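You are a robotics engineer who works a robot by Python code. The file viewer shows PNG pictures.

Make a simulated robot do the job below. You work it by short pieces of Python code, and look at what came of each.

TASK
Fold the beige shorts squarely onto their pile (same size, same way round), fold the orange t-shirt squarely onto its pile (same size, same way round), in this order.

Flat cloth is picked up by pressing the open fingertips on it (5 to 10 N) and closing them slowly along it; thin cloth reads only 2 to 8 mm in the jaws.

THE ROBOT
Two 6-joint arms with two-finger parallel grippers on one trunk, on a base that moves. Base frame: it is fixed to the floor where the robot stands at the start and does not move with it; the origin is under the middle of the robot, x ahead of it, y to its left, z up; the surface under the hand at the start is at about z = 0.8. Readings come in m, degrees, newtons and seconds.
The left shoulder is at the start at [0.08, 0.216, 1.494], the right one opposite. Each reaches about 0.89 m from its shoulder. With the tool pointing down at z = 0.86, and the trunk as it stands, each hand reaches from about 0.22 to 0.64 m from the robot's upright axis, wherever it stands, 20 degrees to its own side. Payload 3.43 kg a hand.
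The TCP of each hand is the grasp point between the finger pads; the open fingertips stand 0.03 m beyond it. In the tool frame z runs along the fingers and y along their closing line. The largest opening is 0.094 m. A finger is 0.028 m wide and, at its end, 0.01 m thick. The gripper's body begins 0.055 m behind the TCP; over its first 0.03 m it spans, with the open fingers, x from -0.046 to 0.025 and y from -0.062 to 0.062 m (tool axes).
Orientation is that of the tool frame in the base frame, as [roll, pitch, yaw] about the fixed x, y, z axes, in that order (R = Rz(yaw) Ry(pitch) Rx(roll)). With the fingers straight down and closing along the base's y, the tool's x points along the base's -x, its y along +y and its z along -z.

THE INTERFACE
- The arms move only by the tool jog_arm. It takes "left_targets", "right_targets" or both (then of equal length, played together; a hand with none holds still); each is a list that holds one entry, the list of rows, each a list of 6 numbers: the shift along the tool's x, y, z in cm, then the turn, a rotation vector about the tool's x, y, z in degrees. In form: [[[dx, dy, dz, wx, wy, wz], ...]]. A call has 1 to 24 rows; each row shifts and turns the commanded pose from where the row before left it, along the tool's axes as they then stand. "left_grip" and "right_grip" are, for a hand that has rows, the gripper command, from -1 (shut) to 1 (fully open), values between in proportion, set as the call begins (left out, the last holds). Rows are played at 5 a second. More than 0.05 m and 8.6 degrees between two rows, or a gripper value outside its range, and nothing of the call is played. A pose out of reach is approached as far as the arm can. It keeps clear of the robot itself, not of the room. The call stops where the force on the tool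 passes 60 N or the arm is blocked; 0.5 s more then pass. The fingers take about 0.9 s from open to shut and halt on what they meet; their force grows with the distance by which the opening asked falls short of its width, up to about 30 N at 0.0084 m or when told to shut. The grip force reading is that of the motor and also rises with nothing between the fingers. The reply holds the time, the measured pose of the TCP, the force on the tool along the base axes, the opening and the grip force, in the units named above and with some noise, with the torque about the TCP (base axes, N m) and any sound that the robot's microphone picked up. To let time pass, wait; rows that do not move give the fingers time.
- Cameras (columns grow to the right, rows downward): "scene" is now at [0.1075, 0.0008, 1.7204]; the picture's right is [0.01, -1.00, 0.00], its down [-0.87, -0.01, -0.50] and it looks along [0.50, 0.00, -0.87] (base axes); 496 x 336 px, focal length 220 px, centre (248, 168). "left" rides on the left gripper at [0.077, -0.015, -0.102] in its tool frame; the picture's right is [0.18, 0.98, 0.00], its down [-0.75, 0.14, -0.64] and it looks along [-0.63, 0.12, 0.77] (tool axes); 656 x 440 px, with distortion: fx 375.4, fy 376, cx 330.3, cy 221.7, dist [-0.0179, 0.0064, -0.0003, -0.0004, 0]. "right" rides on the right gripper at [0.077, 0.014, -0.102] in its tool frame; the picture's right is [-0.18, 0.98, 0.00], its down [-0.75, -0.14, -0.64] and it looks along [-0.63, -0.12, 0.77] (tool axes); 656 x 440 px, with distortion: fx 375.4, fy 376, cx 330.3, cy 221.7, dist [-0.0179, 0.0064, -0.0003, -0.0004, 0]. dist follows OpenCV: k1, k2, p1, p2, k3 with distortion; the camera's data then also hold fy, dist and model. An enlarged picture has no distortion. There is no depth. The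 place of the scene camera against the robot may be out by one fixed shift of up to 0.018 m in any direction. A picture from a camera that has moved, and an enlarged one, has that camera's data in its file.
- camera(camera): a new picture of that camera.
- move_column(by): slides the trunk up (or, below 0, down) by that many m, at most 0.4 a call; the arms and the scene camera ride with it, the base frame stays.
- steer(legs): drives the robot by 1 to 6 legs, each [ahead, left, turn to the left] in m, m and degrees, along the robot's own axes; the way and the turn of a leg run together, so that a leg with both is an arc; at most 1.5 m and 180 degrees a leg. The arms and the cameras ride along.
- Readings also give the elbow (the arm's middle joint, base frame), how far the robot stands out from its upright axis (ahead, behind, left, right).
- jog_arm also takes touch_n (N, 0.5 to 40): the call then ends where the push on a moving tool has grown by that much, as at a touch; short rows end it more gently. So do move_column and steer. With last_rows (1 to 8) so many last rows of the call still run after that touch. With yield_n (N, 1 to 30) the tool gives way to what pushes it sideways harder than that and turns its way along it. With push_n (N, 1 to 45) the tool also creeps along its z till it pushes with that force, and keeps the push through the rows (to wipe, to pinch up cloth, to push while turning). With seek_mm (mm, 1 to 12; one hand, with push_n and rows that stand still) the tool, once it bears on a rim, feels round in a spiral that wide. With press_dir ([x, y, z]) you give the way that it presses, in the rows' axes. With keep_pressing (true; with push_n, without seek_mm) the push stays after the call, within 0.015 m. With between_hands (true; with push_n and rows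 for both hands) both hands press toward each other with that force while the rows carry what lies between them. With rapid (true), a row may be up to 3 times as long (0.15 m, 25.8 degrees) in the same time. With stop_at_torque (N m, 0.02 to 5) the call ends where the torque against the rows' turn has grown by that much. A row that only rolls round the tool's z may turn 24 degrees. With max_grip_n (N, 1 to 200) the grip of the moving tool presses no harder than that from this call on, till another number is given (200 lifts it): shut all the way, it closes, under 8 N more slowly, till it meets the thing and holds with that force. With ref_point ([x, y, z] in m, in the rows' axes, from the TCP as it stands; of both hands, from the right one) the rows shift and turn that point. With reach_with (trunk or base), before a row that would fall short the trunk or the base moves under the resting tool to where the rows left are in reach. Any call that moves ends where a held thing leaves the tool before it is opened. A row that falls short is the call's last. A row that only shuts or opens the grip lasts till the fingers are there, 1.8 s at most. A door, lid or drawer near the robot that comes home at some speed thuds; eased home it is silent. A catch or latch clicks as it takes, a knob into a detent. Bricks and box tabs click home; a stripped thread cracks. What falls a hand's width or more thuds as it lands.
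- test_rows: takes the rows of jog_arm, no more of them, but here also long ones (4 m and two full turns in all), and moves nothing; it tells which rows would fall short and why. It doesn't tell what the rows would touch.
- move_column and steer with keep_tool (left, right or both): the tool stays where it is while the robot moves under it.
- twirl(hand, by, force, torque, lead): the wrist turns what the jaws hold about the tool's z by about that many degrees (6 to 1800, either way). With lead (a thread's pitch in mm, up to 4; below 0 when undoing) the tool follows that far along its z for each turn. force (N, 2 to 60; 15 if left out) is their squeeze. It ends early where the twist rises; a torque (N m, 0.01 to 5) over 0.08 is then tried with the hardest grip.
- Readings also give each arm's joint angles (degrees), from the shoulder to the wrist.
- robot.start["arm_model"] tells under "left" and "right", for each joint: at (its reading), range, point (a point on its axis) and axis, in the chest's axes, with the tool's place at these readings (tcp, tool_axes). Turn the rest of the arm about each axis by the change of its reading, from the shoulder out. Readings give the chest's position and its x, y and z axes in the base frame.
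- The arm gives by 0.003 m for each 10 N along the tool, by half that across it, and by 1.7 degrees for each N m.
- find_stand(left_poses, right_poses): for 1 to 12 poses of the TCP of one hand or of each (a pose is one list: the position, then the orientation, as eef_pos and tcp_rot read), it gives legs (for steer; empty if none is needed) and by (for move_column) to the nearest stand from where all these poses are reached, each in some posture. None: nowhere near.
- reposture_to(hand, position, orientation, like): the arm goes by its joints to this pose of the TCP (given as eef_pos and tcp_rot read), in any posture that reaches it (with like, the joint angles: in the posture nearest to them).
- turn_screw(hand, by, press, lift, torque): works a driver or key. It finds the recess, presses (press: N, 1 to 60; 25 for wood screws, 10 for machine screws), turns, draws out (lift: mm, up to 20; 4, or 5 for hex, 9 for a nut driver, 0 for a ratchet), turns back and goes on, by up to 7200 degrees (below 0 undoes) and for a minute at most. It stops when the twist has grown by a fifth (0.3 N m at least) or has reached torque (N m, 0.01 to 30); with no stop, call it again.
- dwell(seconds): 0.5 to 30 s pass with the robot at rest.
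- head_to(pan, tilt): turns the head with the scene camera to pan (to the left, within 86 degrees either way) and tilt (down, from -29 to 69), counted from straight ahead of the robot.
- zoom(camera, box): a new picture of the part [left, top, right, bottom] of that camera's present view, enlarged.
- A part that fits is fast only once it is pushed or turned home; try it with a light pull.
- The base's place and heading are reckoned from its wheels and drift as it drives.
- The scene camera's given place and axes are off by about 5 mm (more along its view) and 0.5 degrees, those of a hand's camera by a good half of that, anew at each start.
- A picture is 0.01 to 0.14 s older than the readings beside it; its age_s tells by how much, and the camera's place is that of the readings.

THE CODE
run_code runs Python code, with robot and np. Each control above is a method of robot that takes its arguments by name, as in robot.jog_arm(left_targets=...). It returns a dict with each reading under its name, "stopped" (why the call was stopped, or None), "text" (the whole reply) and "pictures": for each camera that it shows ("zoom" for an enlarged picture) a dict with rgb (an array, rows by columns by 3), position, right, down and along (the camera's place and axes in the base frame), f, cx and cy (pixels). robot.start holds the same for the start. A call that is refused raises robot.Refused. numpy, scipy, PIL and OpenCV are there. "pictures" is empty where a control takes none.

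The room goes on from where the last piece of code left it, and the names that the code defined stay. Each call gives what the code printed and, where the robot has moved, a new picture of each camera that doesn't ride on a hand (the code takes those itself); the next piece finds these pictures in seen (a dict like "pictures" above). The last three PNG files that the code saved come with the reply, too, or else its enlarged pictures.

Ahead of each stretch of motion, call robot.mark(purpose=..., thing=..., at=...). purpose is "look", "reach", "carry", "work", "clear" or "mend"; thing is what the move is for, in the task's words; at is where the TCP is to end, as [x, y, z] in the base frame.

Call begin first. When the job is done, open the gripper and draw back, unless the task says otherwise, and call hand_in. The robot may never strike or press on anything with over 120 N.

Request:
begin()

```text
The code runs in /workdir/runs/start0.
clock: 0.0
left_eef_pos: [0.5284, 0.3891, 1.0397]
left_tcp_rot: [-180.0, 0.1, 179.9]
left_ft_force: [0.0, 0.0, 0.0]
left_torque: [0.0, 0.0, 0.0]
left_opening: 0.094
left_gripper_force: 0.0
left_joint angles: [21.2, 21.8, 0.0, 88.2, 0.0, -109.9, -21.2]
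left_elbow: [0.238, 0.277, 1.171]
right_eef_pos: [0.5235, -0.0934, 1.0604]
right_tcp_rot: [-180.0, 0.0, -180.0]
right_ft_force: [0.0, 0.0, 0.0]
right_torque: [0.0, 0.0, 0.0]
right_opening: 0.094
right_gripper_force: 0.1
right_joint angles: [-15.4, 19.6, 0.0, 95.4, 0.0, -115.0, 15.4]
right_elbow: [0.231, -0.174, 1.165]
trunk travel left (down, up): [-0.825, 0.015]
robot x, y, heading: [-0.0005, -0.0001, -0.3]
stands out: [0.58, 0.33, 0.45, 0.3]
chest position: [0.0004, 0.0001, 1.4938]
chest axes: [[1.0, 0.0, -0.0002], [0.0, 1.0, -0.0001], [0.0002, 0.0001, 1.0]]
head pan, tilt: [0.5, 60.2]
at 0 s; pictures: scene
```

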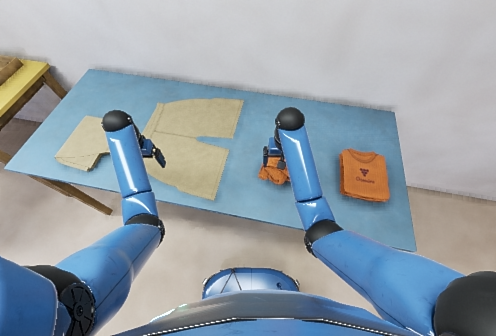

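```python
print(robot.start.keys())
print(robot.start['text'] if 'text' in robot.start else '')
for k,v in robot.start.items():
    if k not in('pictures','text'): print(k, v)
p=robot.start['pictures']['scene']
print({k:v for k,v in p.items() if k!='rgb'})
a=robot.zoom(camera='scene',box=[40,80,260,230])
b=robot.zoom(camera='scene',box=[230,100,420,230])
```

```text
dict_keys(['stopped', 'text', 'clock', 'left_eef_pos', 'left_tcp_rot', 'left_ft_force', 'left_torque', 'left_opening', 'left_gripper_force', 'left_joint angles', 'left_elbow', 'right_eef_pos', 'right_tcp_rot', 'right_ft_force', 'right_torque', 'right_opening', 'right_gripper_force', 'right_joint angles', 'right_elbow', 'trunk travel left (down, up)', 'robot x, y, heading', 'stands out', 'chest position', 'chest axes', 'head pan, tilt', 'pictures', 'arm_model'])
clock: 0.0
left_eef_pos: [0.5284, 0.3891, 1.0397]
left_tcp_rot: [-180.0, 0.1, 179.9]
left_ft_force: [0.0, 0.0, 0.0]
left_torque: [0.0, 0.0, 0.0]
left_opening: 0.094
left_gripper_force: 0.0
left_joint angles: [21.2, 21.8, 0.0, 88.2, 0.0, -109.9, -21.2]
left_elbow: [0.238, 0.277, 1.171]
right_eef_pos: [0.5235, -0.0934, 1.0604]
right_tcp_rot: [-180.0, 0.0, -180.0]
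right_ft_force: [0.0, 0.0, 0.0]
right_torque: [0.0, 0.0, 0.0]
right_opening: 0.094
right_gripper_force: 0.1
right_joint angles: [-15.4, 19.6, 0.0, 95.4, 0.0, -115.0, 15.4]
right_elbow: [0.231, -0.174, 1.165]
trunk travel left (down, up): [-0.825, 0.015]
robot x, y, heading: [-0.0005, -0.0001, -0.3]
stands out: [0.58, 0.33, 0.45, 0.3]
chest position: [0.0004, 0.0001, 1.4938]
chest axes: [[1.0, 0.0, -0.0002], [0.0, 1.0, -0.0001], [0.0002, 0.0001, 1.0]]
head pan, tilt: [0.5, 60.2]
stopped None
clock 0.0
left_eef_pos [0.5284, 0.3891, 1.0397]
left_tcp_rot [-180.0, 0.1, 179.9]
left_ft_force [0.0, 0.0, 0.0]
left_torque [0.0, 0.0, 0.0]
left_opening 0.094
left_gripper_force 0.0
left_joint angles [21.2, 21.8, 0.0, 88.2, 0.0, -109.9, -21.2]
left_elbow [0.238, 0.277, 1.171]
right_eef_pos [0.5235, -0.0934, 1.0604]
right_tcp_rot [-180.0, 0.0, -180.0]
right_ft_force [0.0, 0.0, 0.0]
right_torque [0.0, 0.0, 0.0]
right_opening 0.094
right_gripper_force 0.1
right_joint angles [-15.4, 19.6, 0.0, 95.4, 0.0, -115.0, 15.4]
right_elbow [0.231, -0.174, 1.165]
trunk travel left (down, up) [-0.825, 0.015]
robot x, y, heading [-0.0005, -0.0001, -0.3]
stands out [0.58, 0.33, 0.45, 0.3]
chest position [0.0004, 0.0001, 1.4938]
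chest axes [[1.0, 0.0, -0.0002], [0.0, 1.0, -0.0001], [0.0002, 0.0001, 1.0]]
head pan, tilt [0.5, 60.2]
arm_model {'left': {'at': [21.15, 21.83, 0.0, 88.17, 0.0, -109.92, -21.23], 'range': [[-107.0, 107.0], [-66.0, 124.0], [0.0, 0.0], [2.0, 147.0], [-164.0, 164.0], [-115.0, 115.0], [-172.0, 172.0]], 'point': [[0.0796, 0.2155, 0.1021], [0.0796, 0.2155, 0.0002], [0.1174, 0.2301, -0.1007], [0.2374, 0.2766, -0.3224], [0.3383, 0.3156, -0.3224], [0.5275, 0.3888, -0.2485], [0.5276, 0.3889, -0.3185]], 'axis': [[-0.0002, -0.0001, 1.0], [0.3609, -0.9326, 0.0], [0.0, 0.0, 0.0], [0.3609, -0.9326, 0.0], [-0.8763, -0.3391, -0.3422], [0.3609, -0.9326, 0.0], [-0.0015, -0.0006, 1.0]], 'slides': [False, False, False, False, False, False, False], 'tcp': [0.5278, 0.389, -0.4535], 'tool_axes': [[-1.0, 0.0014, -0.0015], [0.0014, 1.0, 0.0006], [0.0015, 0.0006, -1.0]]}, 'right': {'at': [-15.41, 19.59, 0.0, 95.44, 0.0, -115.04, 15.4], 'range': [[-107.0, 107.0], [-66.0, 124.0], [0.0, 0.0], [2.0, 147.0], [-164.0, 164.0], [-115.0, 115.0], [-172.0, 172.0]], 'point': [[0.0796, -0.2157, 0.1021], [0.0796, -0.2157, 0.0002], [0.1148, -0.206, -0.1022], [0.2305, -0.1741, -0.3288], [0.3344, -0.1455, -0.3193], [0.523, -0.0935, -0.2279], [0.523, -0.0935, -0.2979]], 'axis': [[0.0002, 0.0001, -1.0], [0.2657, -0.9641, 0.0], [0.0, 0.0, 0.0], [0.2657, -0.9641, 0.0], [0.8734, 0.2407, 0.4234], [0.2657, -0.9641, 0.0001], [0.0001, 0.0, -1.0]], 'slides': [False, False, False, False, False, False, False], 'tcp': [0.523, -0.0936, -0.4329], 'tool_axes': [[-1.0, -0.0001, -0.0001], [-0.0001, 1.0, 0.0], [0.0001, 0.0, -1.0]]}}
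{'position': array([1.0750e-01, 8.0000e-04, 1.7204e+00]), 'right': array([ 9.5e-03, -1.0e+00,  1.0e-04]), 'down': array([-0.8682, -0.0083, -0.4962]), 'along': array([ 0.4962,  0.0047, -0.8682]), 'f': 219.8, 'cx': 248.0, 'cy': 168.0, 'age_s': 0.098}
at 0 s; pictures: 002_zoom.png, 003_zoom.png
```

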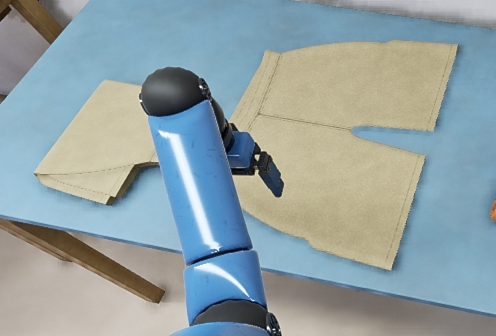

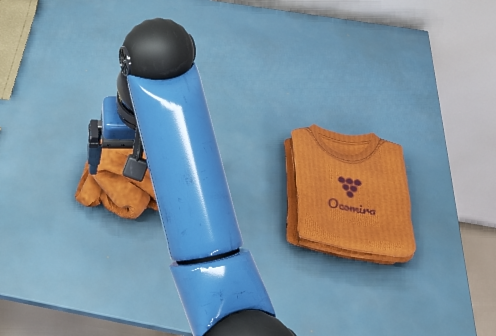

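```python
from PIL import Image
import cv2
def save(p,name): Image.fromarray(p['rgb'] if isinstance(p,dict) else p).save(name)
L=robot.camera(camera='left')['pictures']['left']
R=robot.camera(camera='right')['pictures']['right']
save(L,'L0.png'); save(R,'R0.png')
for p in (L,R): print({k:v for k,v in p.items() if k!='rgb'})
```

```text
{'position': array([0.4508, 0.3743, 1.1405]), 'right': array([-1.815e-01,  9.834e-01,  7.000e-04]), 'down': array([0.753 , 0.1385, 0.6433]), 'along': array([ 0.6325,  0.1173, -0.7656]), 'f': 375.4, 'cx': 330.3, 'cy': 221.7, 'fy': 376.0, 'dist': array([-0.0179,  0.0064, -0.0003, -0.0004,  0.    ]), 'model': 'radial', 'age_s': 0.118}
{'position': array([ 0.4448, -0.0802,  1.1622]), 'right': array([1.855e-01, 9.826e-01, 5.000e-04]), 'down': array([ 0.7533, -0.1425,  0.642 ]), 'along': array([ 0.631 , -0.1188, -0.7667]), 'f': 375.4, 'cx': 330.3, 'cy': 221.7, 'fy': 376.0, 'dist': array([-0.0179,  0.0064, -0.0003, -0.0004,  0.    ]), 'model': 'radial', 'age_s': 0.097}
at 0 s; pictures: L0.png, R0.png
```

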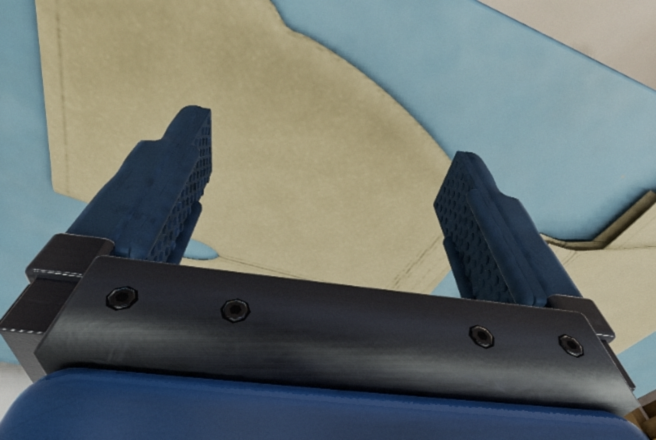

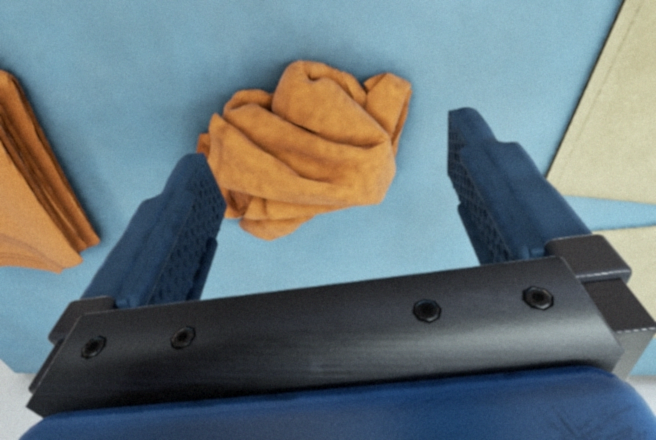

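```python
from PIL import ImageDraw
from scipy.spatial.transform import Rotation as Rot
def proj(p,P):
    P=np.asarray(P,float); d=P-p['position']
    z=d@p['along']; x=(d@p['right'])/z; y=(d@p['down'])/z
    if p.get('dist') is not None:
        k1,k2,p1,p2,k3=p['dist']; r2=x*x+y*y; rad=1+k1*r2+k2*r2**2+k3*r2**3
        x,y=x*rad+2*p1*x*y+p2*(r2+2*x*x), y*rad+p1*(r2+2*y*y)+2*p2*x*y
    return np.stack([p['cx']+p['f']*x,p['cy']+p.get('fy',p['f'])*y],-1), z
def ray(p,u,v):
    x=(u-p['cx'])/p['f']; y=(v-p['cy'])/p.get('fy',p['f'])
    if p.get('dist') is not None:
        q=cv2.undistortPoints(np.array([[[x,y]]],float),np.eye(3),np.array(p['dist']))[0,0]; x,y=q
    d=p['along']+x*p['right']+y*p['down']; return d/np.linalg.norm(d)
def bp(p,u,v,z=0.8):
    d=ray(p,u,v); return p['position']+d*(z-p['position'][2])/d[2]
def ortho(ps,xr,yr,z=0.8,res=0.001,grid=0.1,name=None):
    if isinstance(ps,dict): ps=[ps]
    xs=np.arange(xr[1],xr[0],-res); ys=np.arange(yr[1],yr[0],-res)
    X,Y=np.meshgrid(xs,ys,indexing='ij'); P=np.stack([X,Y,np.full_like(X,z)],-1)
    out=np.zeros(X.shape+(3,),np.uint8)
    for p in ps:
        uv,zz=proj(p,P); h,w=p['rgb'].shape[:2]
        im=cv2.remap(np.ascontiguousarray(p['rgb']),(uv[...,0]-.5).astype('f4'),(uv[...,1]-.5).astype('f4'),cv2.INTER_CUBIC,borderMode=cv2.BORDER_REPLICATE)
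        m=(zz>0)&(uv[...,0]>=1)&(uv[...,0]<w-1)&(uv[...,1]>=1)&(uv[...,1]<h-1)
        out[m]=im[m]
    raw=out.copy()
    if name:
        I=Image.fromarray(out); D=ImageDraw.Draw(I,'RGBA')
        if grid:
            for x in np.arange(np.ceil(xr[0]/grid)*grid,xr[1],grid):
                r=(xr[1]-x)/res; D.line([(0,r),(I.width,r)],fill=(255,255,255,70)); D.text((2,r-11),'%.2f'%x,fill=(255,0,0,255))
            for y in np.arange(np.ceil(yr[0]/grid)*grid,yr[1],grid):
                c=(yr[1]-y)/res; D.line([(c,0),(c,I.height)],fill=(255,255,255,70)); D.text((c+2,2),'%.2f'%y,fill=(255,0,0,255))
        I.save(name)
    return raw
def Z(box,cam='scene'):
    r=robot.zoom(camera=cam,box=[float(b) for b in box]); return r['pictures']['zoom']
S0=robot.camera(camera='scene')['pictures']['scene']
tiles=[Z([x,y,x+124,y+84]) for y in (55,125,185) for x in (0,100,200,300)]
ortho([S0]+tiles,(0.2,1.1),(-0.85,1.25),res=0.0015,name='o0.png');
print({k:v for k,v in tiles[0].items() if k!='rgb'})
save(Z([45,105,135,175]),'pile1.png')
save(Z([320,140,410,210]),'pile2.png')
```

```text
{'position': array([1.0750e-01, 8.0000e-04, 1.7204e+00]), 'right': array([ 9.5e-03, -1.0e+00,  1.0e-04]), 'down': array([-0.8682, -0.0083, -0.4962]), 'along': array([ 0.4962,  0.0047, -0.8682]), 'f': 879.2, 'cx': 992.0, 'cy': 452.0, 'age_s': 0.098}
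at 0 s; pictures: o0.png, pile1.png, pile2.png
```

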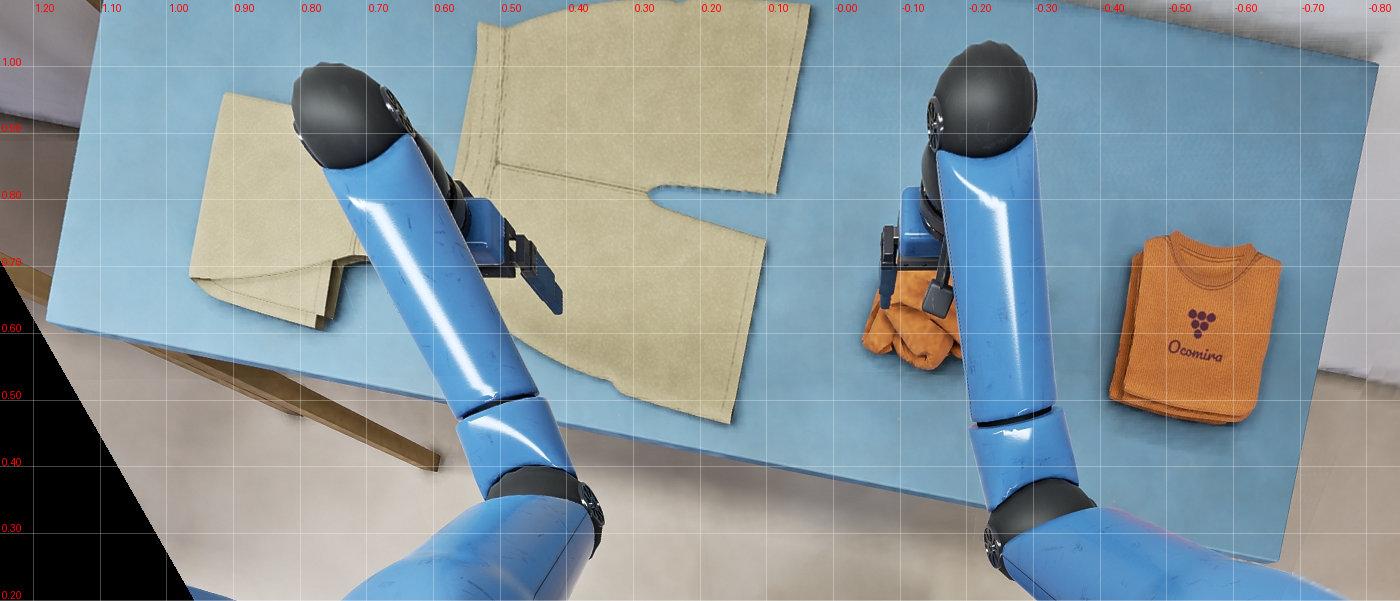

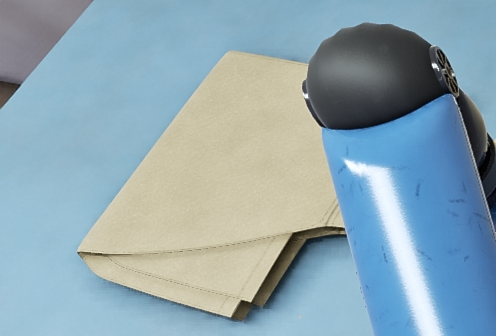

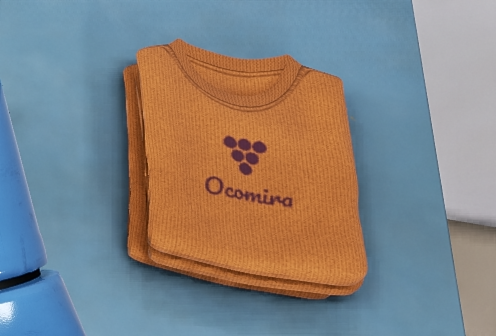

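```python
save(Z([135,85,255,165]),'s1.png')
save(Z([135,140,240,210]),'s2.png')
save(Z([0,40,200,220]),'s3.png')
```

```text
at 0 s; pictures: s1.png, s2.png, s3.png
```

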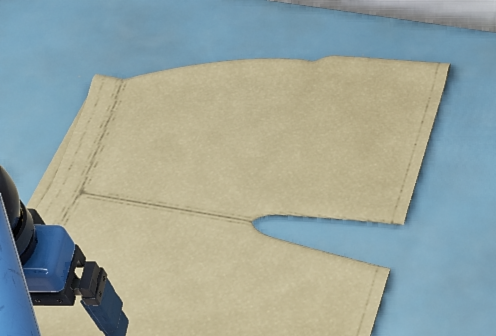

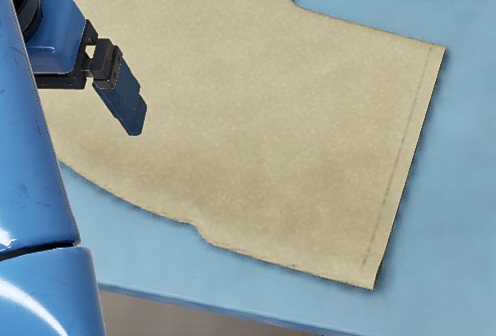

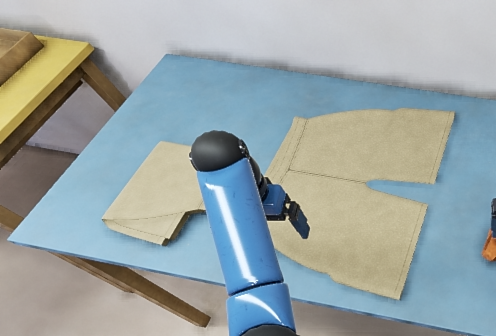

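```python
a=ortho([S0]+tiles,(0.35,1.15),(-0.55,0.95),res=0.0015,name='oa.png')
b=ortho([L],(0.35,1.15),(-0.55,0.95),res=0.0015,name='ob.png')
c=ortho([R],(0.35,1.15),(-0.55,0.95),res=0.0015,name='oc.png')
```

```text
at 0 s; pictures: oa.png, ob.png, oc.png
```

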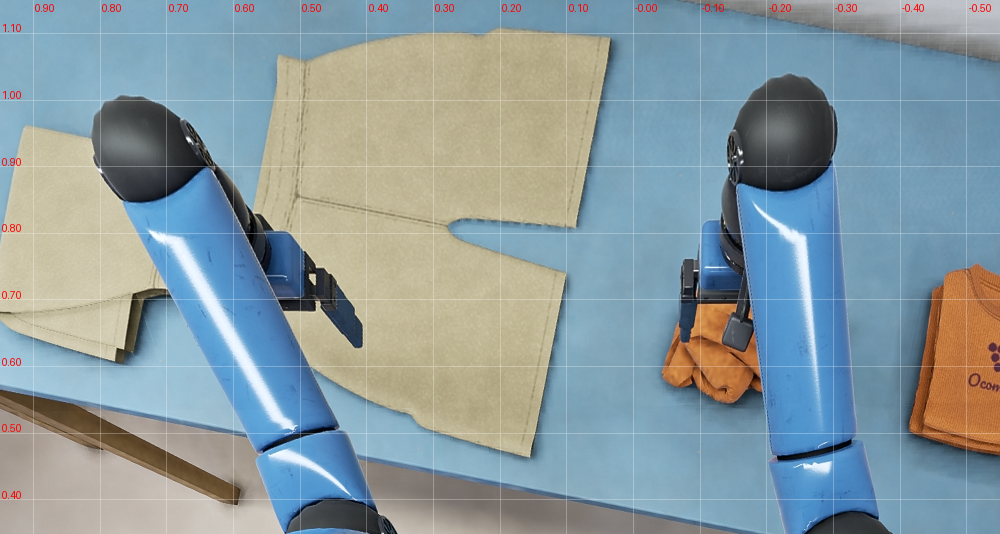

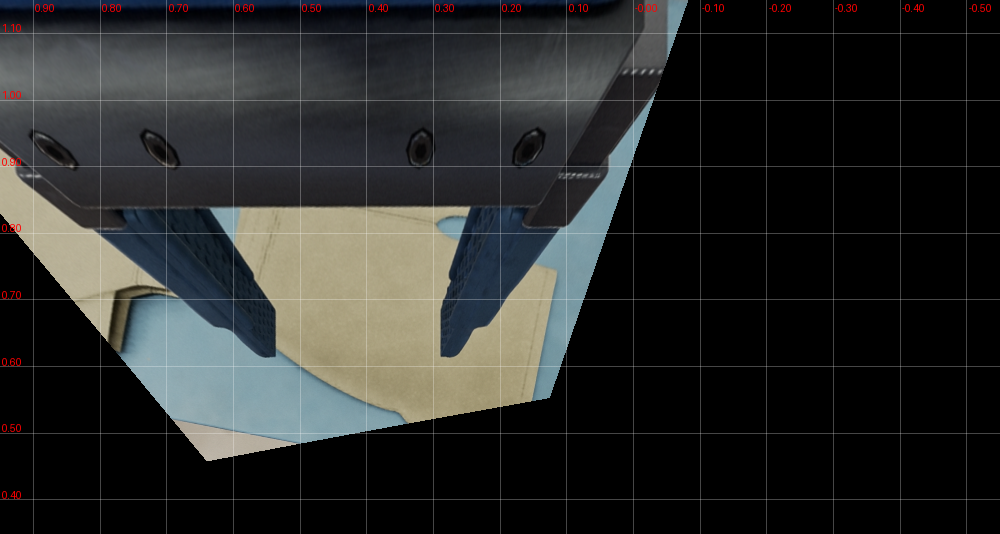

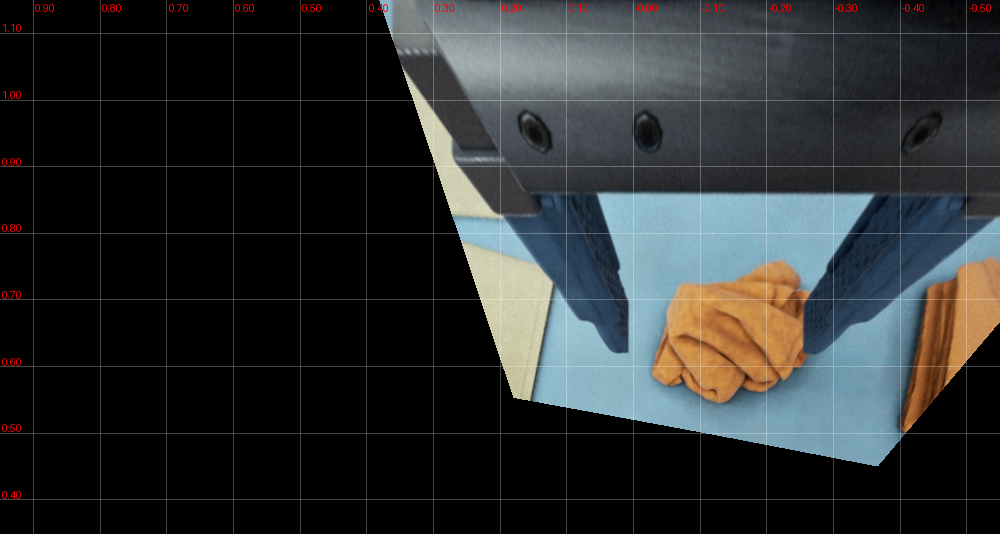

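```python
from scipy.optimize import least_squares
from scipy.spatial.transform import Slerp
from scipy.interpolate import PchipInterpolator, CubicSpline
AM=robot.start['arm_model']
ST=dict(robot.start)
def upd(r):
    for k,v in r.items():
        if k not in('pictures',): ST[k]=v
    return r
def pose(h): return np.array(ST[h+'_eef_pos'],float), Rot.from_euler('xyz',ST[h+'_tcp_rot'],degrees=True)
def chest(): return np.array(ST['chest position'],float), np.array(ST['chest axes'],float).T
JI=[0,1,3,4,5,6]
def fk(h,q,full=False):
    m=AM[h]; Rm=np.eye(3); t=np.zeros(3); pts=[]
    for i in range(7):
        p=np.array(m['point'][i]); pts.append(Rm@p+t)
        if i==2: continue
        a=np.array(m['axis'][i]); a=a/np.linalg.norm(a)
        Ri=cv2.Rodrigues(a*np.radians(q[i]-m['at'][i]))[0]
        t=Rm@(p-Ri@p)+t; Rm=Rm@Ri
    P=Rm@np.array(m['tcp'])+t; Ro=Rm@np.array(m['tool_axes']).T
    return (P,Ro,np.array(pts)) if full else (P,Ro)
def ik(h,P,Rw,q0=None,ch=None,margin=1.0):
    c,Rc=ch if ch is not None else chest()
    Pl=Rc.T@(np.asarray(P)-c); Rl=Rc.T@Rw.as_matrix()
    q0=np.array(ST[h+'_joint angles'] if q0 is None else q0,float)
    rg=np.array(AM[h]['range'])[JI]; lo=rg[:,0]+margin; hi=rg[:,1]-margin
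    def f(x):
        q=np.zeros(7); q[JI]=x; p,r=fk(h,q)
        return np.r_[(p-Pl),0.2*cv2.Rodrigues(r@Rl.T)[0].ravel()]
    s=least_squares(f,np.clip(q0[JI],lo+.01,hi-.01),bounds=(lo,hi),x_scale=30,max_nfev=60,xtol=1e-6,ftol=1e-6,gtol=1e-12)
    q=np.zeros(7); q[JI]=s.x
    pts=fk(h,q,True)[2]@Rc.T+c
    return q,float(np.linalg.norm(s.fun)),pts
def chest_at(x,y,hd,z): return np.array([x,y,z]),Rot.from_euler('z',hd,degrees=True).as_matrix()
# table frame
TH=-11.0
U=np.array([np.cos(np.radians(TH)),np.sin(np.radians(TH)),0]); V=np.array([-U[1],U[0],0]); K=np.array([0,0,1.])
def W(u,v,z=0.8): return u*U+v*V+z*K
def T(P): P=np.asarray(P); return np.array([P@U,P@V,P[2]])
DOWN=Rot.from_matrix(np.array([[-1,0,0],[0,1,0],[0,0,-1.]]))
def ori(yaw=0,tilt=0,tdir=0):
    # yaw: about vertical in table frame; then fingers lean by tilt toward table direction tdir (0=+u, 90=+v)
    a=np.radians(TH+tdir); d=np.array([np.cos(a),np.sin(a),0]); ax=np.cross(-K,d)
    return Rot.from_rotvec(ax*np.radians(tilt))*Rot.from_euler('z',TH+yaw,degrees=True)*DOWN
def tcp_from_tip(tip,Rw): return np.asarray(tip)-0.03*Rw.as_matrix()[:,2]
def tip(h): p,r=pose(h); return p+0.03*r.as_matrix()[:,2]
for h in('left','right'):
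    p,r=pose(h); print(ik(h,p,r)[:2])
SOFF=np.array([0.004,0.016,0.0])
def fixs(p):
    p=dict(p); c,Rc=chest(); p['position']=np.array(p['position'])+Rc@SOFF; return p
def orthoT(ps,ur,vr,z=0.8,res=0.001,grid=0.05,name=None,marks=None):
    if isinstance(ps,dict): ps=[ps]
    M=np.array([U,V,K]); qs=[]
    for p in ps:
        q=dict(p)
        for k in('position','right','down','along'): q[k]=M@np.array(p[k])
        qs.append(q)
    raw=ortho(qs,ur,vr,z,res,grid,name)
    if name and marks is not None:
        I=Image.open(name); D=ImageDraw.Draw(I)
        for m in marks:
            m=np.atleast_2d(np.array(m,float)); pts=[((vr[1]-a[1])/res,(ur[1]-a[0])/res) for a in m]
            if len(pts)>1: D.line(pts,fill=(0,255,0))
            else: D.ellipse([pts[0][0]-3,pts[0][1]-3,pts[0][0]+3,pts[0][1]+3],outline=(0,255,0))
        I.save(name)
    return raw
first=[fixs(p) for p in [S0]+tiles]
orthoT(first,(0.35,1.18),(0.15,1.32),name='t0.png');
for hd in (0,5):
  for low in (0.25,0.3,0.35):
    for tl in (10,15,20,25):
        b=W(0.215,0.48); ch=chest_at(b[0],b[1],hd,1.494-low)
        o=ori(0,tl)
        out=[]
        for h,t in(('left',W(0.935,0.705)),('right',W(1.055,0.295))):
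            q,e,pts=ik(h,tcp_from_tip(t,o),o,ch=ch); out.append((q.round(0).tolist(),round(e,3),round(pts[3][2],2)))
        print(hd,low,tl,out)
```

```text
(array([ 2.11579127e+01,  2.18506431e+01,  0.00000000e+00,  8.80542186e+01,
        3.83249241e-02, -1.09811139e+02, -2.12448361e+01]), 2.3551386880256624e-16)
(array([-1.54193515e+01,  1.92366974e+01,  0.00000000e+00,  9.55103497e+01,
        4.14892154e-03, -1.14000000e+02,  1.54170271e+01]), 0.003450968834557517)
0 0.25 10 [([-11.0, 58.0, 0.0, 29.0, -0.0, -77.0, 0.0], 0.0, np.float64(1.08)), ([10.0, 66.0, 0.0, 12.0, -0.0, -65.0, 1.0], 0.021, np.float64(1.13))]
0 0.25 15 [([-11.0, 50.0, 0.0, 44.0, -0.0, -79.0, 0.0], 0.0, np.float64(1.04)), ([10.0, 66.0, 0.0, 12.0, -0.0, -62.0, 1.0], 0.008, np.float64(1.13))]
0 0.25 20 [([-11.0, 45.0, 0.0, 53.0, -0.0, -78.0, 0.0], 0.0, np.float64(1.01)), ([10.0, 58.0, 0.0, 27.0, -0.0, -65.0, 1.0], 0.0, np.float64(1.08))]
0 0.25 25 [([-11.0, 41.0, 0.0, 59.0, -0.0, -75.0, 0.0], 0.0, np.float64(0.99)), ([10.0, 50.0, 0.0, 41.0, -0.0, -66.0, 1.0], 0.0, np.float64(1.04))]
0 0.3 10 [([-11.0, 56.0, 0.0, 41.0, -0.0, -88.0, 0.0], 0.0, np.float64(1.02)), ([10.0, 70.0, 0.0, 12.0, -0.0, -71.0, 1.0], 0.011, np.float64(1.11))]
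0 0.3 15 [([-11.0, 51.0, 0.0, 52.0, -0.0, -88.0, 0.0], 0.0, np.float64(0.99)), ([10.0, 65.0, 0.0, 24.0, -0.0, -73.0, 1.0], 0.0, np.float64(1.07))]
0 0.3 20 [([-11.0, 46.0, 0.0, 60.0, -0.0, -86.0, 0.0], 0.0, np.float64(0.97)), ([10.0, 56.0, 0.0, 41.0, -0.0, -77.0, 1.0], 0.0, np.float64(1.02))]
0 0.3 25 [([-11.0, 42.0, 0.0, 66.0, -0.0, -83.0, 0.0], 0.0, np.float64(0.95)), ([10.0, 50.0, 0.0, 50.0, -0.0, -76.0, 1.0], 0.0, np.float64(0.99))]
0 0.35 10 [([-11.0, 58.0, 0.0, 48.0, -0.0, -96.0, 0.0], 0.0, np.float64(0.98)), ([10.0, 75.0, 0.0, 12.0, -0.0, -76.0, 1.0], 0.004, np.float64(1.08))]
0 0.35 15 [([-11.0, 53.0, 0.0, 57.0, -0.0, -95.0, 0.0], 0.0, np.float64(0.95)), ([10.0, 63.0, 0.0, 36.0, -0.0, -84.0, 1.0], 0.0, np.float64(1.01))]
0 0.35 20 [([-11.0, 48.0, 0.0, 64.0, -0.0, -93.0, 0.0], 0.0, np.float64(0.93)), ([10.0, 57.0, 0.0, 48.0, -0.0, -85.0, 1.0], 0.0, np.float64(0.98))]
0 0.35 25 [([-11.0, 44.0, 0.0, 71.0, -0.0, -90.0, 0.0], 0.0, np.float64(0.91)), ([10.0, 52.0, 0.0, 56.0, -0.0, -83.0, 1.0], 0.0, np.float64(0.95))]
5 0.25 10 [([-16.0, 66.0, 0.0, 12.0, -0.0, -67.0, 0.0], 0.009, np.float64(1.13)), ([16.0, 66.0, 0.0, 12.0, -0.0, -67.0, 0.0], 0.009, np.float64(1.13))]
5 0.25 15 [([-16.0, 58.0, 0.0, 28.0, -0.0, -71.0, 0.0], 0.0, np.float64(1.09)), ([16.0, 59.0, 0.0, 27.0, -0.0, -71.0, 0.0], 0.0, np.float64(1.09))]
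5 0.25 20 [([-16.0, 51.0, 0.0, 42.0, -0.0, -73.0, 0.0], 0.0, np.float64(1.04)), ([16.0, 51.0, 0.0, 41.0, -0.0, -72.0, 0.0], 0.0, np.float64(1.04))]
5 0.25 25 [([-16.0, 45.0, 0.0, 51.0, -0.0, -71.0, 0.0], 0.0, np.float64(1.02)), ([16.0, 46.0, 0.0, 50.0, -0.0, -71.0, 0.0], 0.0, np.float64(1.02))]
5 0.3 10 [([-16.0, 66.0, 0.0, 22.0, -0.0, -78.0, 0.0], 0.0, np.float64(1.08)), ([16.0, 67.0, 0.0, 19.0, -0.0, -76.0, 0.0], 0.0, np.float64(1.09))]
5 0.3 15 [([-16.0, 56.0, 0.0, 41.0, -0.0, -82.0, 0.0], 0.0, np.float64(1.02)), ([16.0, 57.0, 0.0, 40.0, -0.0, -82.0, 0.0], 0.0, np.float64(1.03))]
5 0.3 20 [([-16.0, 51.0, 0.0, 51.0, -0.0, -82.0, 0.0], 0.0, np.float64(0.99)), ([16.0, 51.0, 0.0, 50.0, -0.0, -81.0, 0.0], 0.0, np.float64(0.99))]
5 0.3 25 [([-16.0, 46.0, 0.0, 58.0, -0.0, -79.0, 0.0], 0.0, np.float64(0.97)), ([16.0, 46.0, 0.0, 58.0, -0.0, -79.0, 0.0], 0.0, np.float64(0.97))]
5 0.35 10 [([-16.0, 64.0, 0.0, 34.0, -0.0, -89.0, 0.0], 0.0, np.float64(1.02)), ([16.0, 65.0, 0.0, 33.0, -0.0, -88.0, 0.0], 0.0, np.float64(1.02))]
5 0.35 15 [([-16.0, 58.0, 0.0, 47.0, -0.0, -90.0, 0.0], 0.0, np.float64(0.98)), ([16.0, 58.0, 0.0, 47.0, -0.0, -90.0, 0.0], 0.0, np.float64(0.98))]
5 0.35 20 [([-16.0, 52.0, 0.0, 56.0, -0.0, -89.0, 0.0], 0.0, np.float64(0.95)), ([16.0, 53.0, 0.0, 56.0, -0.0, -89.0, 0.0], 0.0, np.float64(0.95))]
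5 0.35 25 [([-16.0, 48.0, 0.0, 63.0, -0.0, -87.0, 0.0], 0.0, np.float64(0.93)), ([16.0, 48.0, 0.0, 63.0, -0.0, -86.0, 0.0], 0.0, np.float64(0.93))]
at 0 s; pictures: t0.png
```

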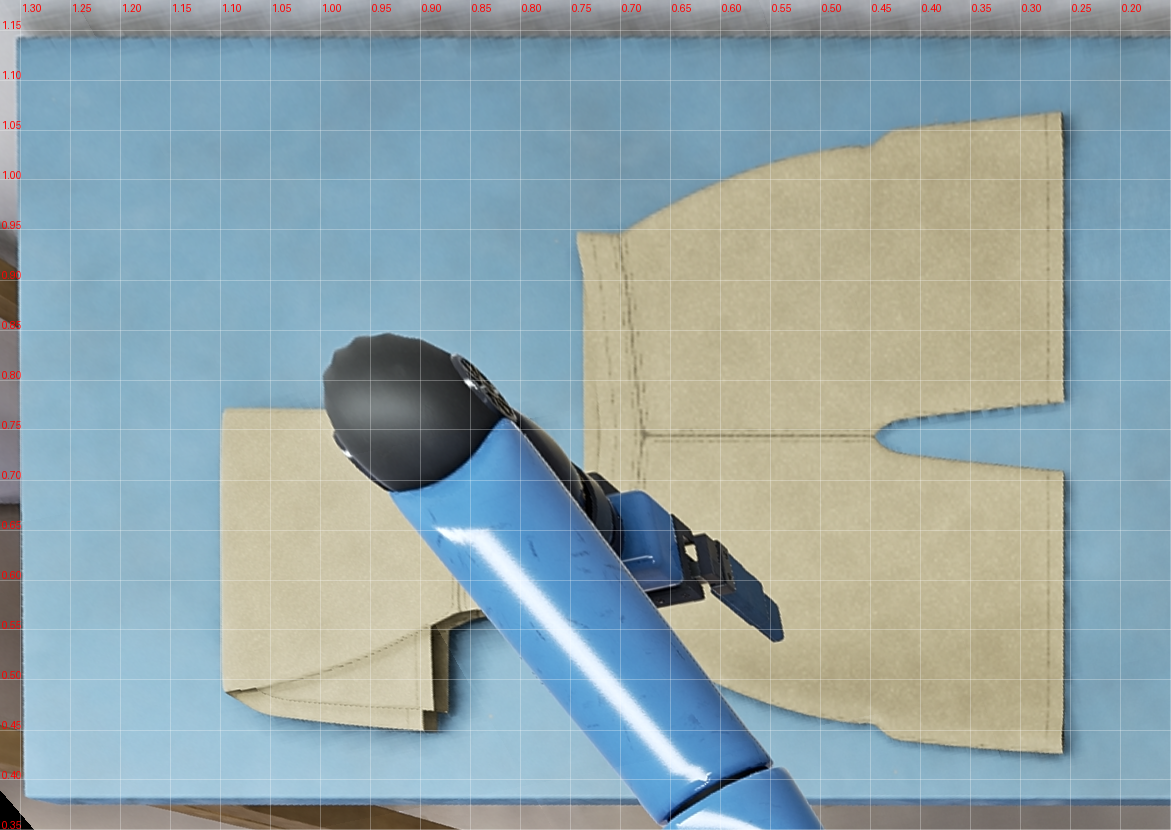

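```python
def show(r=None):
    for h in('left','right'):
        p,o=pose(h); print(h,'tip',T(tip(h)).round(4),'rot',ST[h+'_tcp_rot'],'F',ST[h+'_ft_force'],'open',ST[h+'_opening'],'g',ST[h+'_gripper_force'],'q',ST[h+'_joint angles'])
    x,y,hd=ST['robot x, y, heading']; print('base uv',T([x,y,0])[:2].round(4),hd,'chest z',ST['chest position'][2],'t',ST['clock'],'stopped',ST.get('stopped'))
def plan(way,vmax=0.2,wmax=36.,n=None,ease=0.3):
    """way: {hand:[(tip_world,Rot),...]} equal lengths; returns sampled TCP poses (0.2 s apart), start included"""
    ks={h:[(tip(h),pose(h)[1])]+[(np.asarray(a,float),b) for a,b in w] for h,w in way.items()}
    m=len(next(iter(ks.values())))
    seg=np.zeros(m-1)
    for h,k in ks.items():
        for i in range(m-1):
            seg[i]=max(seg[i],np.linalg.norm(k[i+1][0]-k[i][0])/vmax,np.degrees((k[i+1][1]*k[i][1].inv()).magnitude())/wmax,1e-3)
    s=np.r_[0,np.cumsum(seg)]
    fs={}
    for h,k in ks.items():
        P=PchipInterpolator(s,np.array([a for a,b in k])) if m>2 else (lambda t,k=k:k[0][0]+np.outer(t/s[-1],k[1][0]-k[0][0]))
        fs[h]=(P,Slerp(s,Rot.concatenate([b for a,b in k])))
    N=n or max(2,int(np.ceil((s[-1]+ease)/0.2)))
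    while True:
        tt=np.linspace(0,N*0.2,N*20+1); e=min(ease*1.0,N*0.1)
        vel=np.clip(np.minimum(tt,tt[-1]-tt)/e,1e-3,1); c=np.r_[0,np.cumsum((vel[1:]+vel[:-1])/2)]; t=np.clip(c[::20]/c[-1]*s[-1],0,s[-1])
        out={}; ok=True
        for h,(P,S) in fs.items():
            Rs=S(t); ps=P(t)-0.03*Rs.as_matrix()[:,:,2]; out[h]=(ps,Rs)
            if np.linalg.norm(np.diff(ps,axis=0),axis=1).max()>0.049 or np.degrees((Rs[1:]*Rs[:-1].inv()).magnitude()).max()>8.4: ok=False
        if ok: return out
        N+=1
def torows(ps,Rs):
    rows=[]
    for i in range(len(ps)-1):
        d=Rs[i].inv().apply(ps[i+1]-ps[i])*100; w=(Rs[i].inv()*Rs[i+1]).as_rotvec(degrees=True)
        rows.append([round(float(x),4) for x in np.r_[d,w]])
    return rows
def check(pl,ch=None,q0=None,verbose=True):
    good=True; ends={}
    for h,(ps,Rs) in pl.items():
        q=np.array(ST[h+'_joint angles']) if q0 is None else q0[h]; E=[];Q=[];EL=[]
        for i in range(1,len(ps)):
            q,e,pts=ik(h,ps[i],Rs[i],q,ch,margin=0.3); E.append(e);Q.append(q);EL.append(pts[3][2])
        Q=np.array(Q); ends[h]=Q[-1]
        if verbose: print(h,'n',len(E),'maxerr %.4f at %d'%(max(E),np.argmax(E)),'elbow z min %.2f'%min(EL),'qmin',Q.min(0).round(0)[JI],'qmax',Q.max(0).round(0)[JI],'dq',np.abs(np.diff(Q,axis=0)).max().round(0) if len(Q)>1 else 0)
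        if max(E)>0.004: good=False
    return good
def play(pl,grip=None,**kw):
    rows={h:torows(*v) for h,v in pl.items()}; n=len(next(iter(rows.values())))
    k=int(np.ceil(n/24)); b=np.linspace(0,n,k+1).round().astype(int)
    for i in range(k):
        a={h+'_targets':[r[b[i]:b[i+1]]] for h,r in rows.items()}
        if grip and i==0:
            for h,g in grip.items(): a[h+'_grip']=float(g)
        r=upd(robot.jog_arm(**a,**kw))
        if r['stopped']: print('STOPPED',r['stopped']); break
    return r
def go(way,grip=None,vmax=0.2,wmax=36.,n=None,force=False,**kw):
    pl=plan(way,vmax,wmax,n)
    if not check(pl) and not force: raise RuntimeError('path not reachable')
    return play(pl,grip,**kw)
def G(w): return float(np.clip(2*w/0.094-1,-1,1))
def drive(u,v,hd,via=None,**kw):
    x,y,h0=ST['robot x, y, heading']; legs=[]
    for (uu,vv,hh) in (via or [])+[(u,v,hd)]:
        t=W(uu,vv); d=Rot.from_euler('z',-h0,degrees=True).apply([t[0]-x,t[1]-y,0]); a=np.radians(hh-h0)
        if abs(a)>1e-4:
            A=np.array([[np.sin(a),-(1-np.cos(a))],[1-np.cos(a),np.sin(a)]])/a; d=np.linalg.solve(A,d[:2])
        legs.append([float(d[0]),float(d[1]),float(hh-h0)]); x,y,h0=t[0],t[1],hh
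    r=upd(robot.steer(legs=legs,**kw)); 
    if r['stopped']: print('STOPPED',r['stopped'])
    return r
def mark(purpose,thing,at): robot.mark(purpose=purpose,thing=thing,at=[round(float(a),3) for a in at])
def scan(ur,vr,z=0.8,name='m.png',res=0.001,zoomf=4,grid=0.05,marks=None):
    S=robot.camera(camera='scene'); upd({k:v for k,v in S.items() if k!='stopped'}); S=fixs(S['pictures']['scene'])
    P=np.array([W(a,b,z) for a in np.linspace(*ur,6) for b in np.linspace(*vr,6)]); uv,zz=proj(S,P); uv=uv[zz>0.05]
    x0,y0=np.clip(uv.min(0)-2,0,[496,336]); x1,y1=np.clip(uv.max(0)+2,0,[496,336])
    w,h=496/zoomf,336/zoomf; ps=[S]
    for y in np.linspace(min(y0,336-h),max(y1-h,min(y0,336-h)),max(1,int(np.ceil((y1-y0-2)/(h-2))))):
        for x in np.linspace(min(x0,496-w),max(x1-w,min(x0,496-w)),max(1,int(np.ceil((x1-x0-2)/(w-2))))):
            ps.append(fixs(Z([x,y,x+w,y+h])))
    orthoT(ps,ur,vr,z,res,grid,name,marks); return ps
def hand(h,name=None,flip=True):
    p=robot.camera(camera=h)['pictures'][h]
    if name: save(p['rgb'][::-1,::-1].copy() if flip else p['rgb'],name)
    return p
print('wall',T(bp(fixs(S0),450,195,0)), T(bp(fixs(S0),25,119,0)))
mark('reach','beige shorts',W(0.935,0.705,0.83))
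r=drive(0.215,0.48,2.0); print(r['text']); show()
```

```text
wall [ 1.15363618e+00 -1.48535008e+00 -2.22044605e-16] [1.17973437 2.60835851 0.        ]
clock: 3.7
left_eef_pos: [0.8021, 0.835, 1.0405]
left_tcp_rot: [179.9, 0.1, -177.6]
left_ft_force: [-0.9, 1.3, -1.6]
left_torque: [-0.11, -0.18, -0.13]
left_opening: 0.094
left_gripper_force: 0.1
left_joint angles: [21.1, 21.8, 0.0, 88.1, 0.0, -109.9, -21.2]
left_elbow: [0.517, 0.711, 1.171]
right_eef_pos: [0.8177, 0.3527, 1.0607]
right_tcp_rot: [180.0, 0.0, -177.6]
right_ft_force: [0.9, 0.0, -1.5]
right_torque: [0.11, 0.26, 0.1]
right_opening: 0.094
right_gripper_force: 0.1
right_joint angles: [-15.4, 19.6, 0.0, 95.4, 0.0, -115.0, 15.4]
right_elbow: [0.53, 0.261, 1.165]
trunk travel left (down, up): [-0.825, 0.015]
robot x, y, heading: [0.2923, 0.4226, 2.2]
stands out: [0.58, 0.41, 0.45, 0.38]
chest position: [0.2906, 0.4235, 1.4938]
chest axes: [[0.9991, 0.0426, 0.0008], [-0.0426, 0.9991, 0.0009], [-0.0007, -0.001, 1.0]]
head pan, tilt: [0.5, 60.2]
left tip [0.6281 0.9728 1.0105] rot [179.9, 0.1, -177.6] F [-0.9, 1.3, -1.6] open 0.094 g 0.1 q [21.1, 21.8, 0.0, 88.1, 0.0, -109.9, -21.2]
right tip [0.7354 0.5022 1.0307] rot [180.0, 0.0, -177.6] F [0.9, 0.0, -1.5] open 0.094 g 0.1 q [-15.4, 19.6, 0.0, 95.4, 0.0, -115.0, 15.4]
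base uv [0.2063 0.4706] 2.2 chest z 1.4938 t 3.7 stopped None
at 4 s; pictures: scene
```

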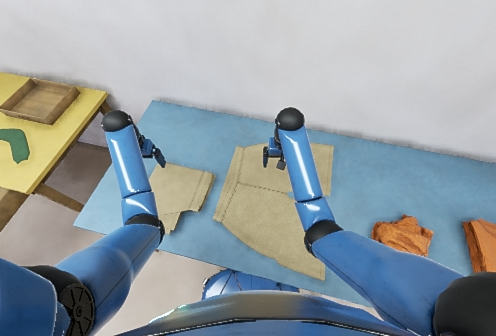

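```python
sc1=scan((0.35,1.18),(0.15,1.32),name='t1.png')
L1=hand('left'); R1=hand('right')
orthoT([L1],(0.35,1.18),(0.15,1.32),name='t2.png'); orthoT([R1],(0.35,1.18),(0.15,1.32),name='t3.png');
```

```text
at 4 s; pictures: t1.png, t2.png, t3.png
```

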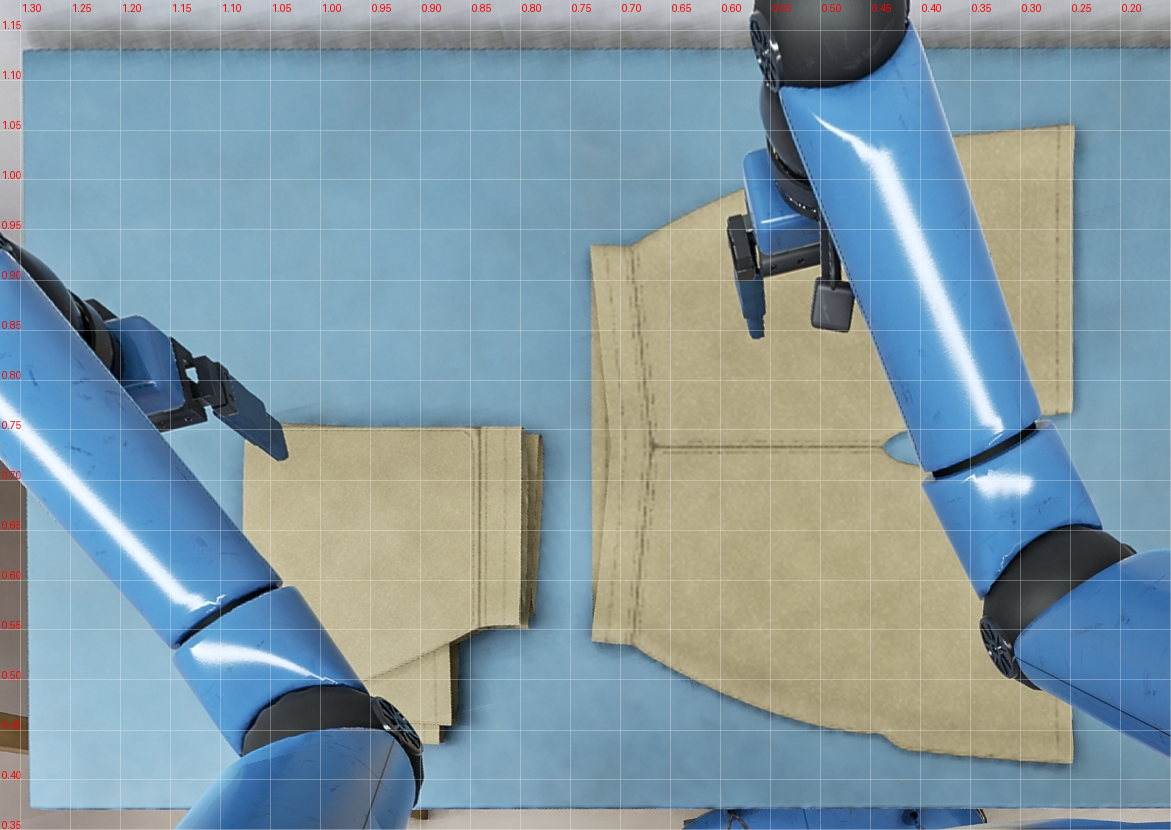

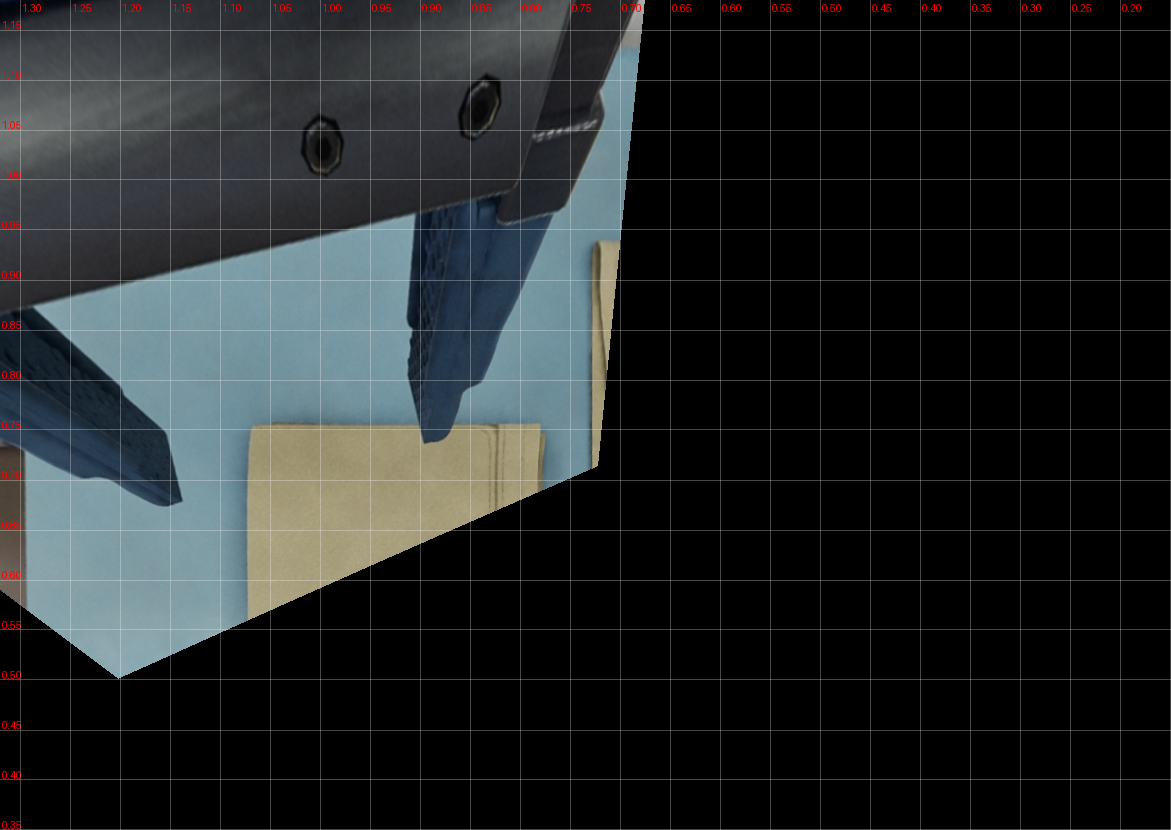

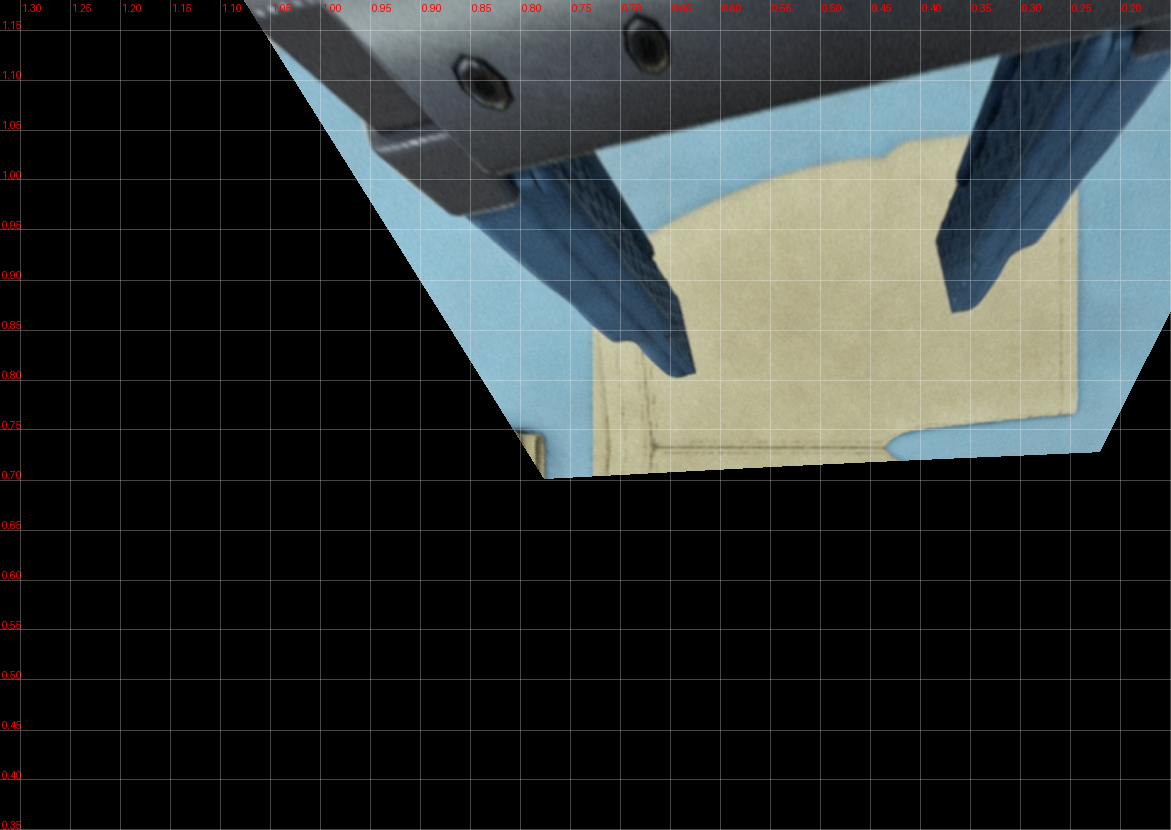

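```python
oL=ori(0,15); oR=ori(0,18)
pL=W(0.927,0.689,0.85); pR=W(1.040,0.285,0.85)
LOW=0.31
c,Rc=chest()
for h,p,o in(('left',pL,oL),('right',pR,oR)):
    for dz in (0,-0.05,-0.06):
        q,e,pts=ik(h,tcp_from_tip(p+dz*K,o),o,ch=(c-LOW*K,Rc)); print(h,q.round(0),round(e,4),T(pts[3]).round(3))
mark('reach','beige shorts',tcp_from_tip(pL,oL))
r=go({'left':[(pL+LOW*K,oL)],'right':[(pR+LOW*K,oR)]},grip={'left':G(0.05),'right':G(0.05)},vmax=0.22); show()
r=upd(robot.move_column(by=-LOW)); show()
L2=hand('left','a.png'); R2=hand('right','b.png')
orthoT([L2,R2],(0.8,1.14),(0.1,0.9),name='t2.png',marks=[T(tip('left')),T(tip('right'))]);
```

```text
left [-14.  56.   0.  52.  -0. -93.   1.] 0.0 [0.553 0.694 1.013]
left [-14.  54.   0.  47.  -0. -86.   1.] 0.0 [0.547 0.694 1.003]
left [-14.  54.   0.  45.  -0. -84.   1.] 0.0 [0.547 0.694 1.002]
right [ 13.  56.   0.  52.  -0. -90.   0.] 0.0 [0.654 0.283 1.013]
right [ 13.  54.   0.  46.  -0. -82.   0.] 0.0 [0.648 0.283 1.003]
right [ 13.  54.   0.  44.  -0. -81.   0.] 0.0 [0.648 0.283 1.002]
left n 12 maxerr 0.0000 at 10 elbow z min 1.17 qmin [ -14.   22.   52.   -0. -111.  -20.] qmax [ 20.  56.  89.   2. -93.   1.] dq 8.0
right n 12 maxerr 0.0006 at 0 elbow z min 1.17 qmin [ -14.   20.   52.   -2. -115.    0.] qmax [ 13.  56.  95.  -0. -90.  15.] dq 8.0
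left tip [0.9277 0.6894 1.1595] rot [179.8, 15.0, 169.1] F [-1.7, 0.2, -0.6] open 0.0503 g 0.0 q [-14.6, 55.9, 0.0, 52.6, -0.5, -93.5, 1.1]
right tip [1.0406 0.2856 1.1598] rot [179.8, 17.8, 169.1] F [1.1, -0.3, -0.6] open 0.0503 g 0.1 q [13.2, 56.1, 0.0, 51.7, 0.1, -89.9, 0.2]
base uv [0.2064 0.4707] 2.2 chest z 1.4937 t 6.6 stopped None
left tip [0.9275 0.6895 0.8505] rot [179.9, 15.1, 169.1] F [-0.1, 0.4, 0.8] open 0.0503 g 0.0 q [-14.5, 55.8, 0.0, 53.1, -0.4, -93.7, 1.1]
right tip [1.0408 0.2863 0.8505] rot [179.8, 17.8, 169.1] F [0.1, -0.3, -0.6] open 0.0503 g 0.0 q [13.1, 56.2, 0.0, 51.7, 0.1, -90.0, 0.3]
base uv [0.2064 0.4708] 2.2 chest z 1.1834 t 10.7 stopped None
at 11 s; pictures: scene, a.png, b.png, t2.png
```

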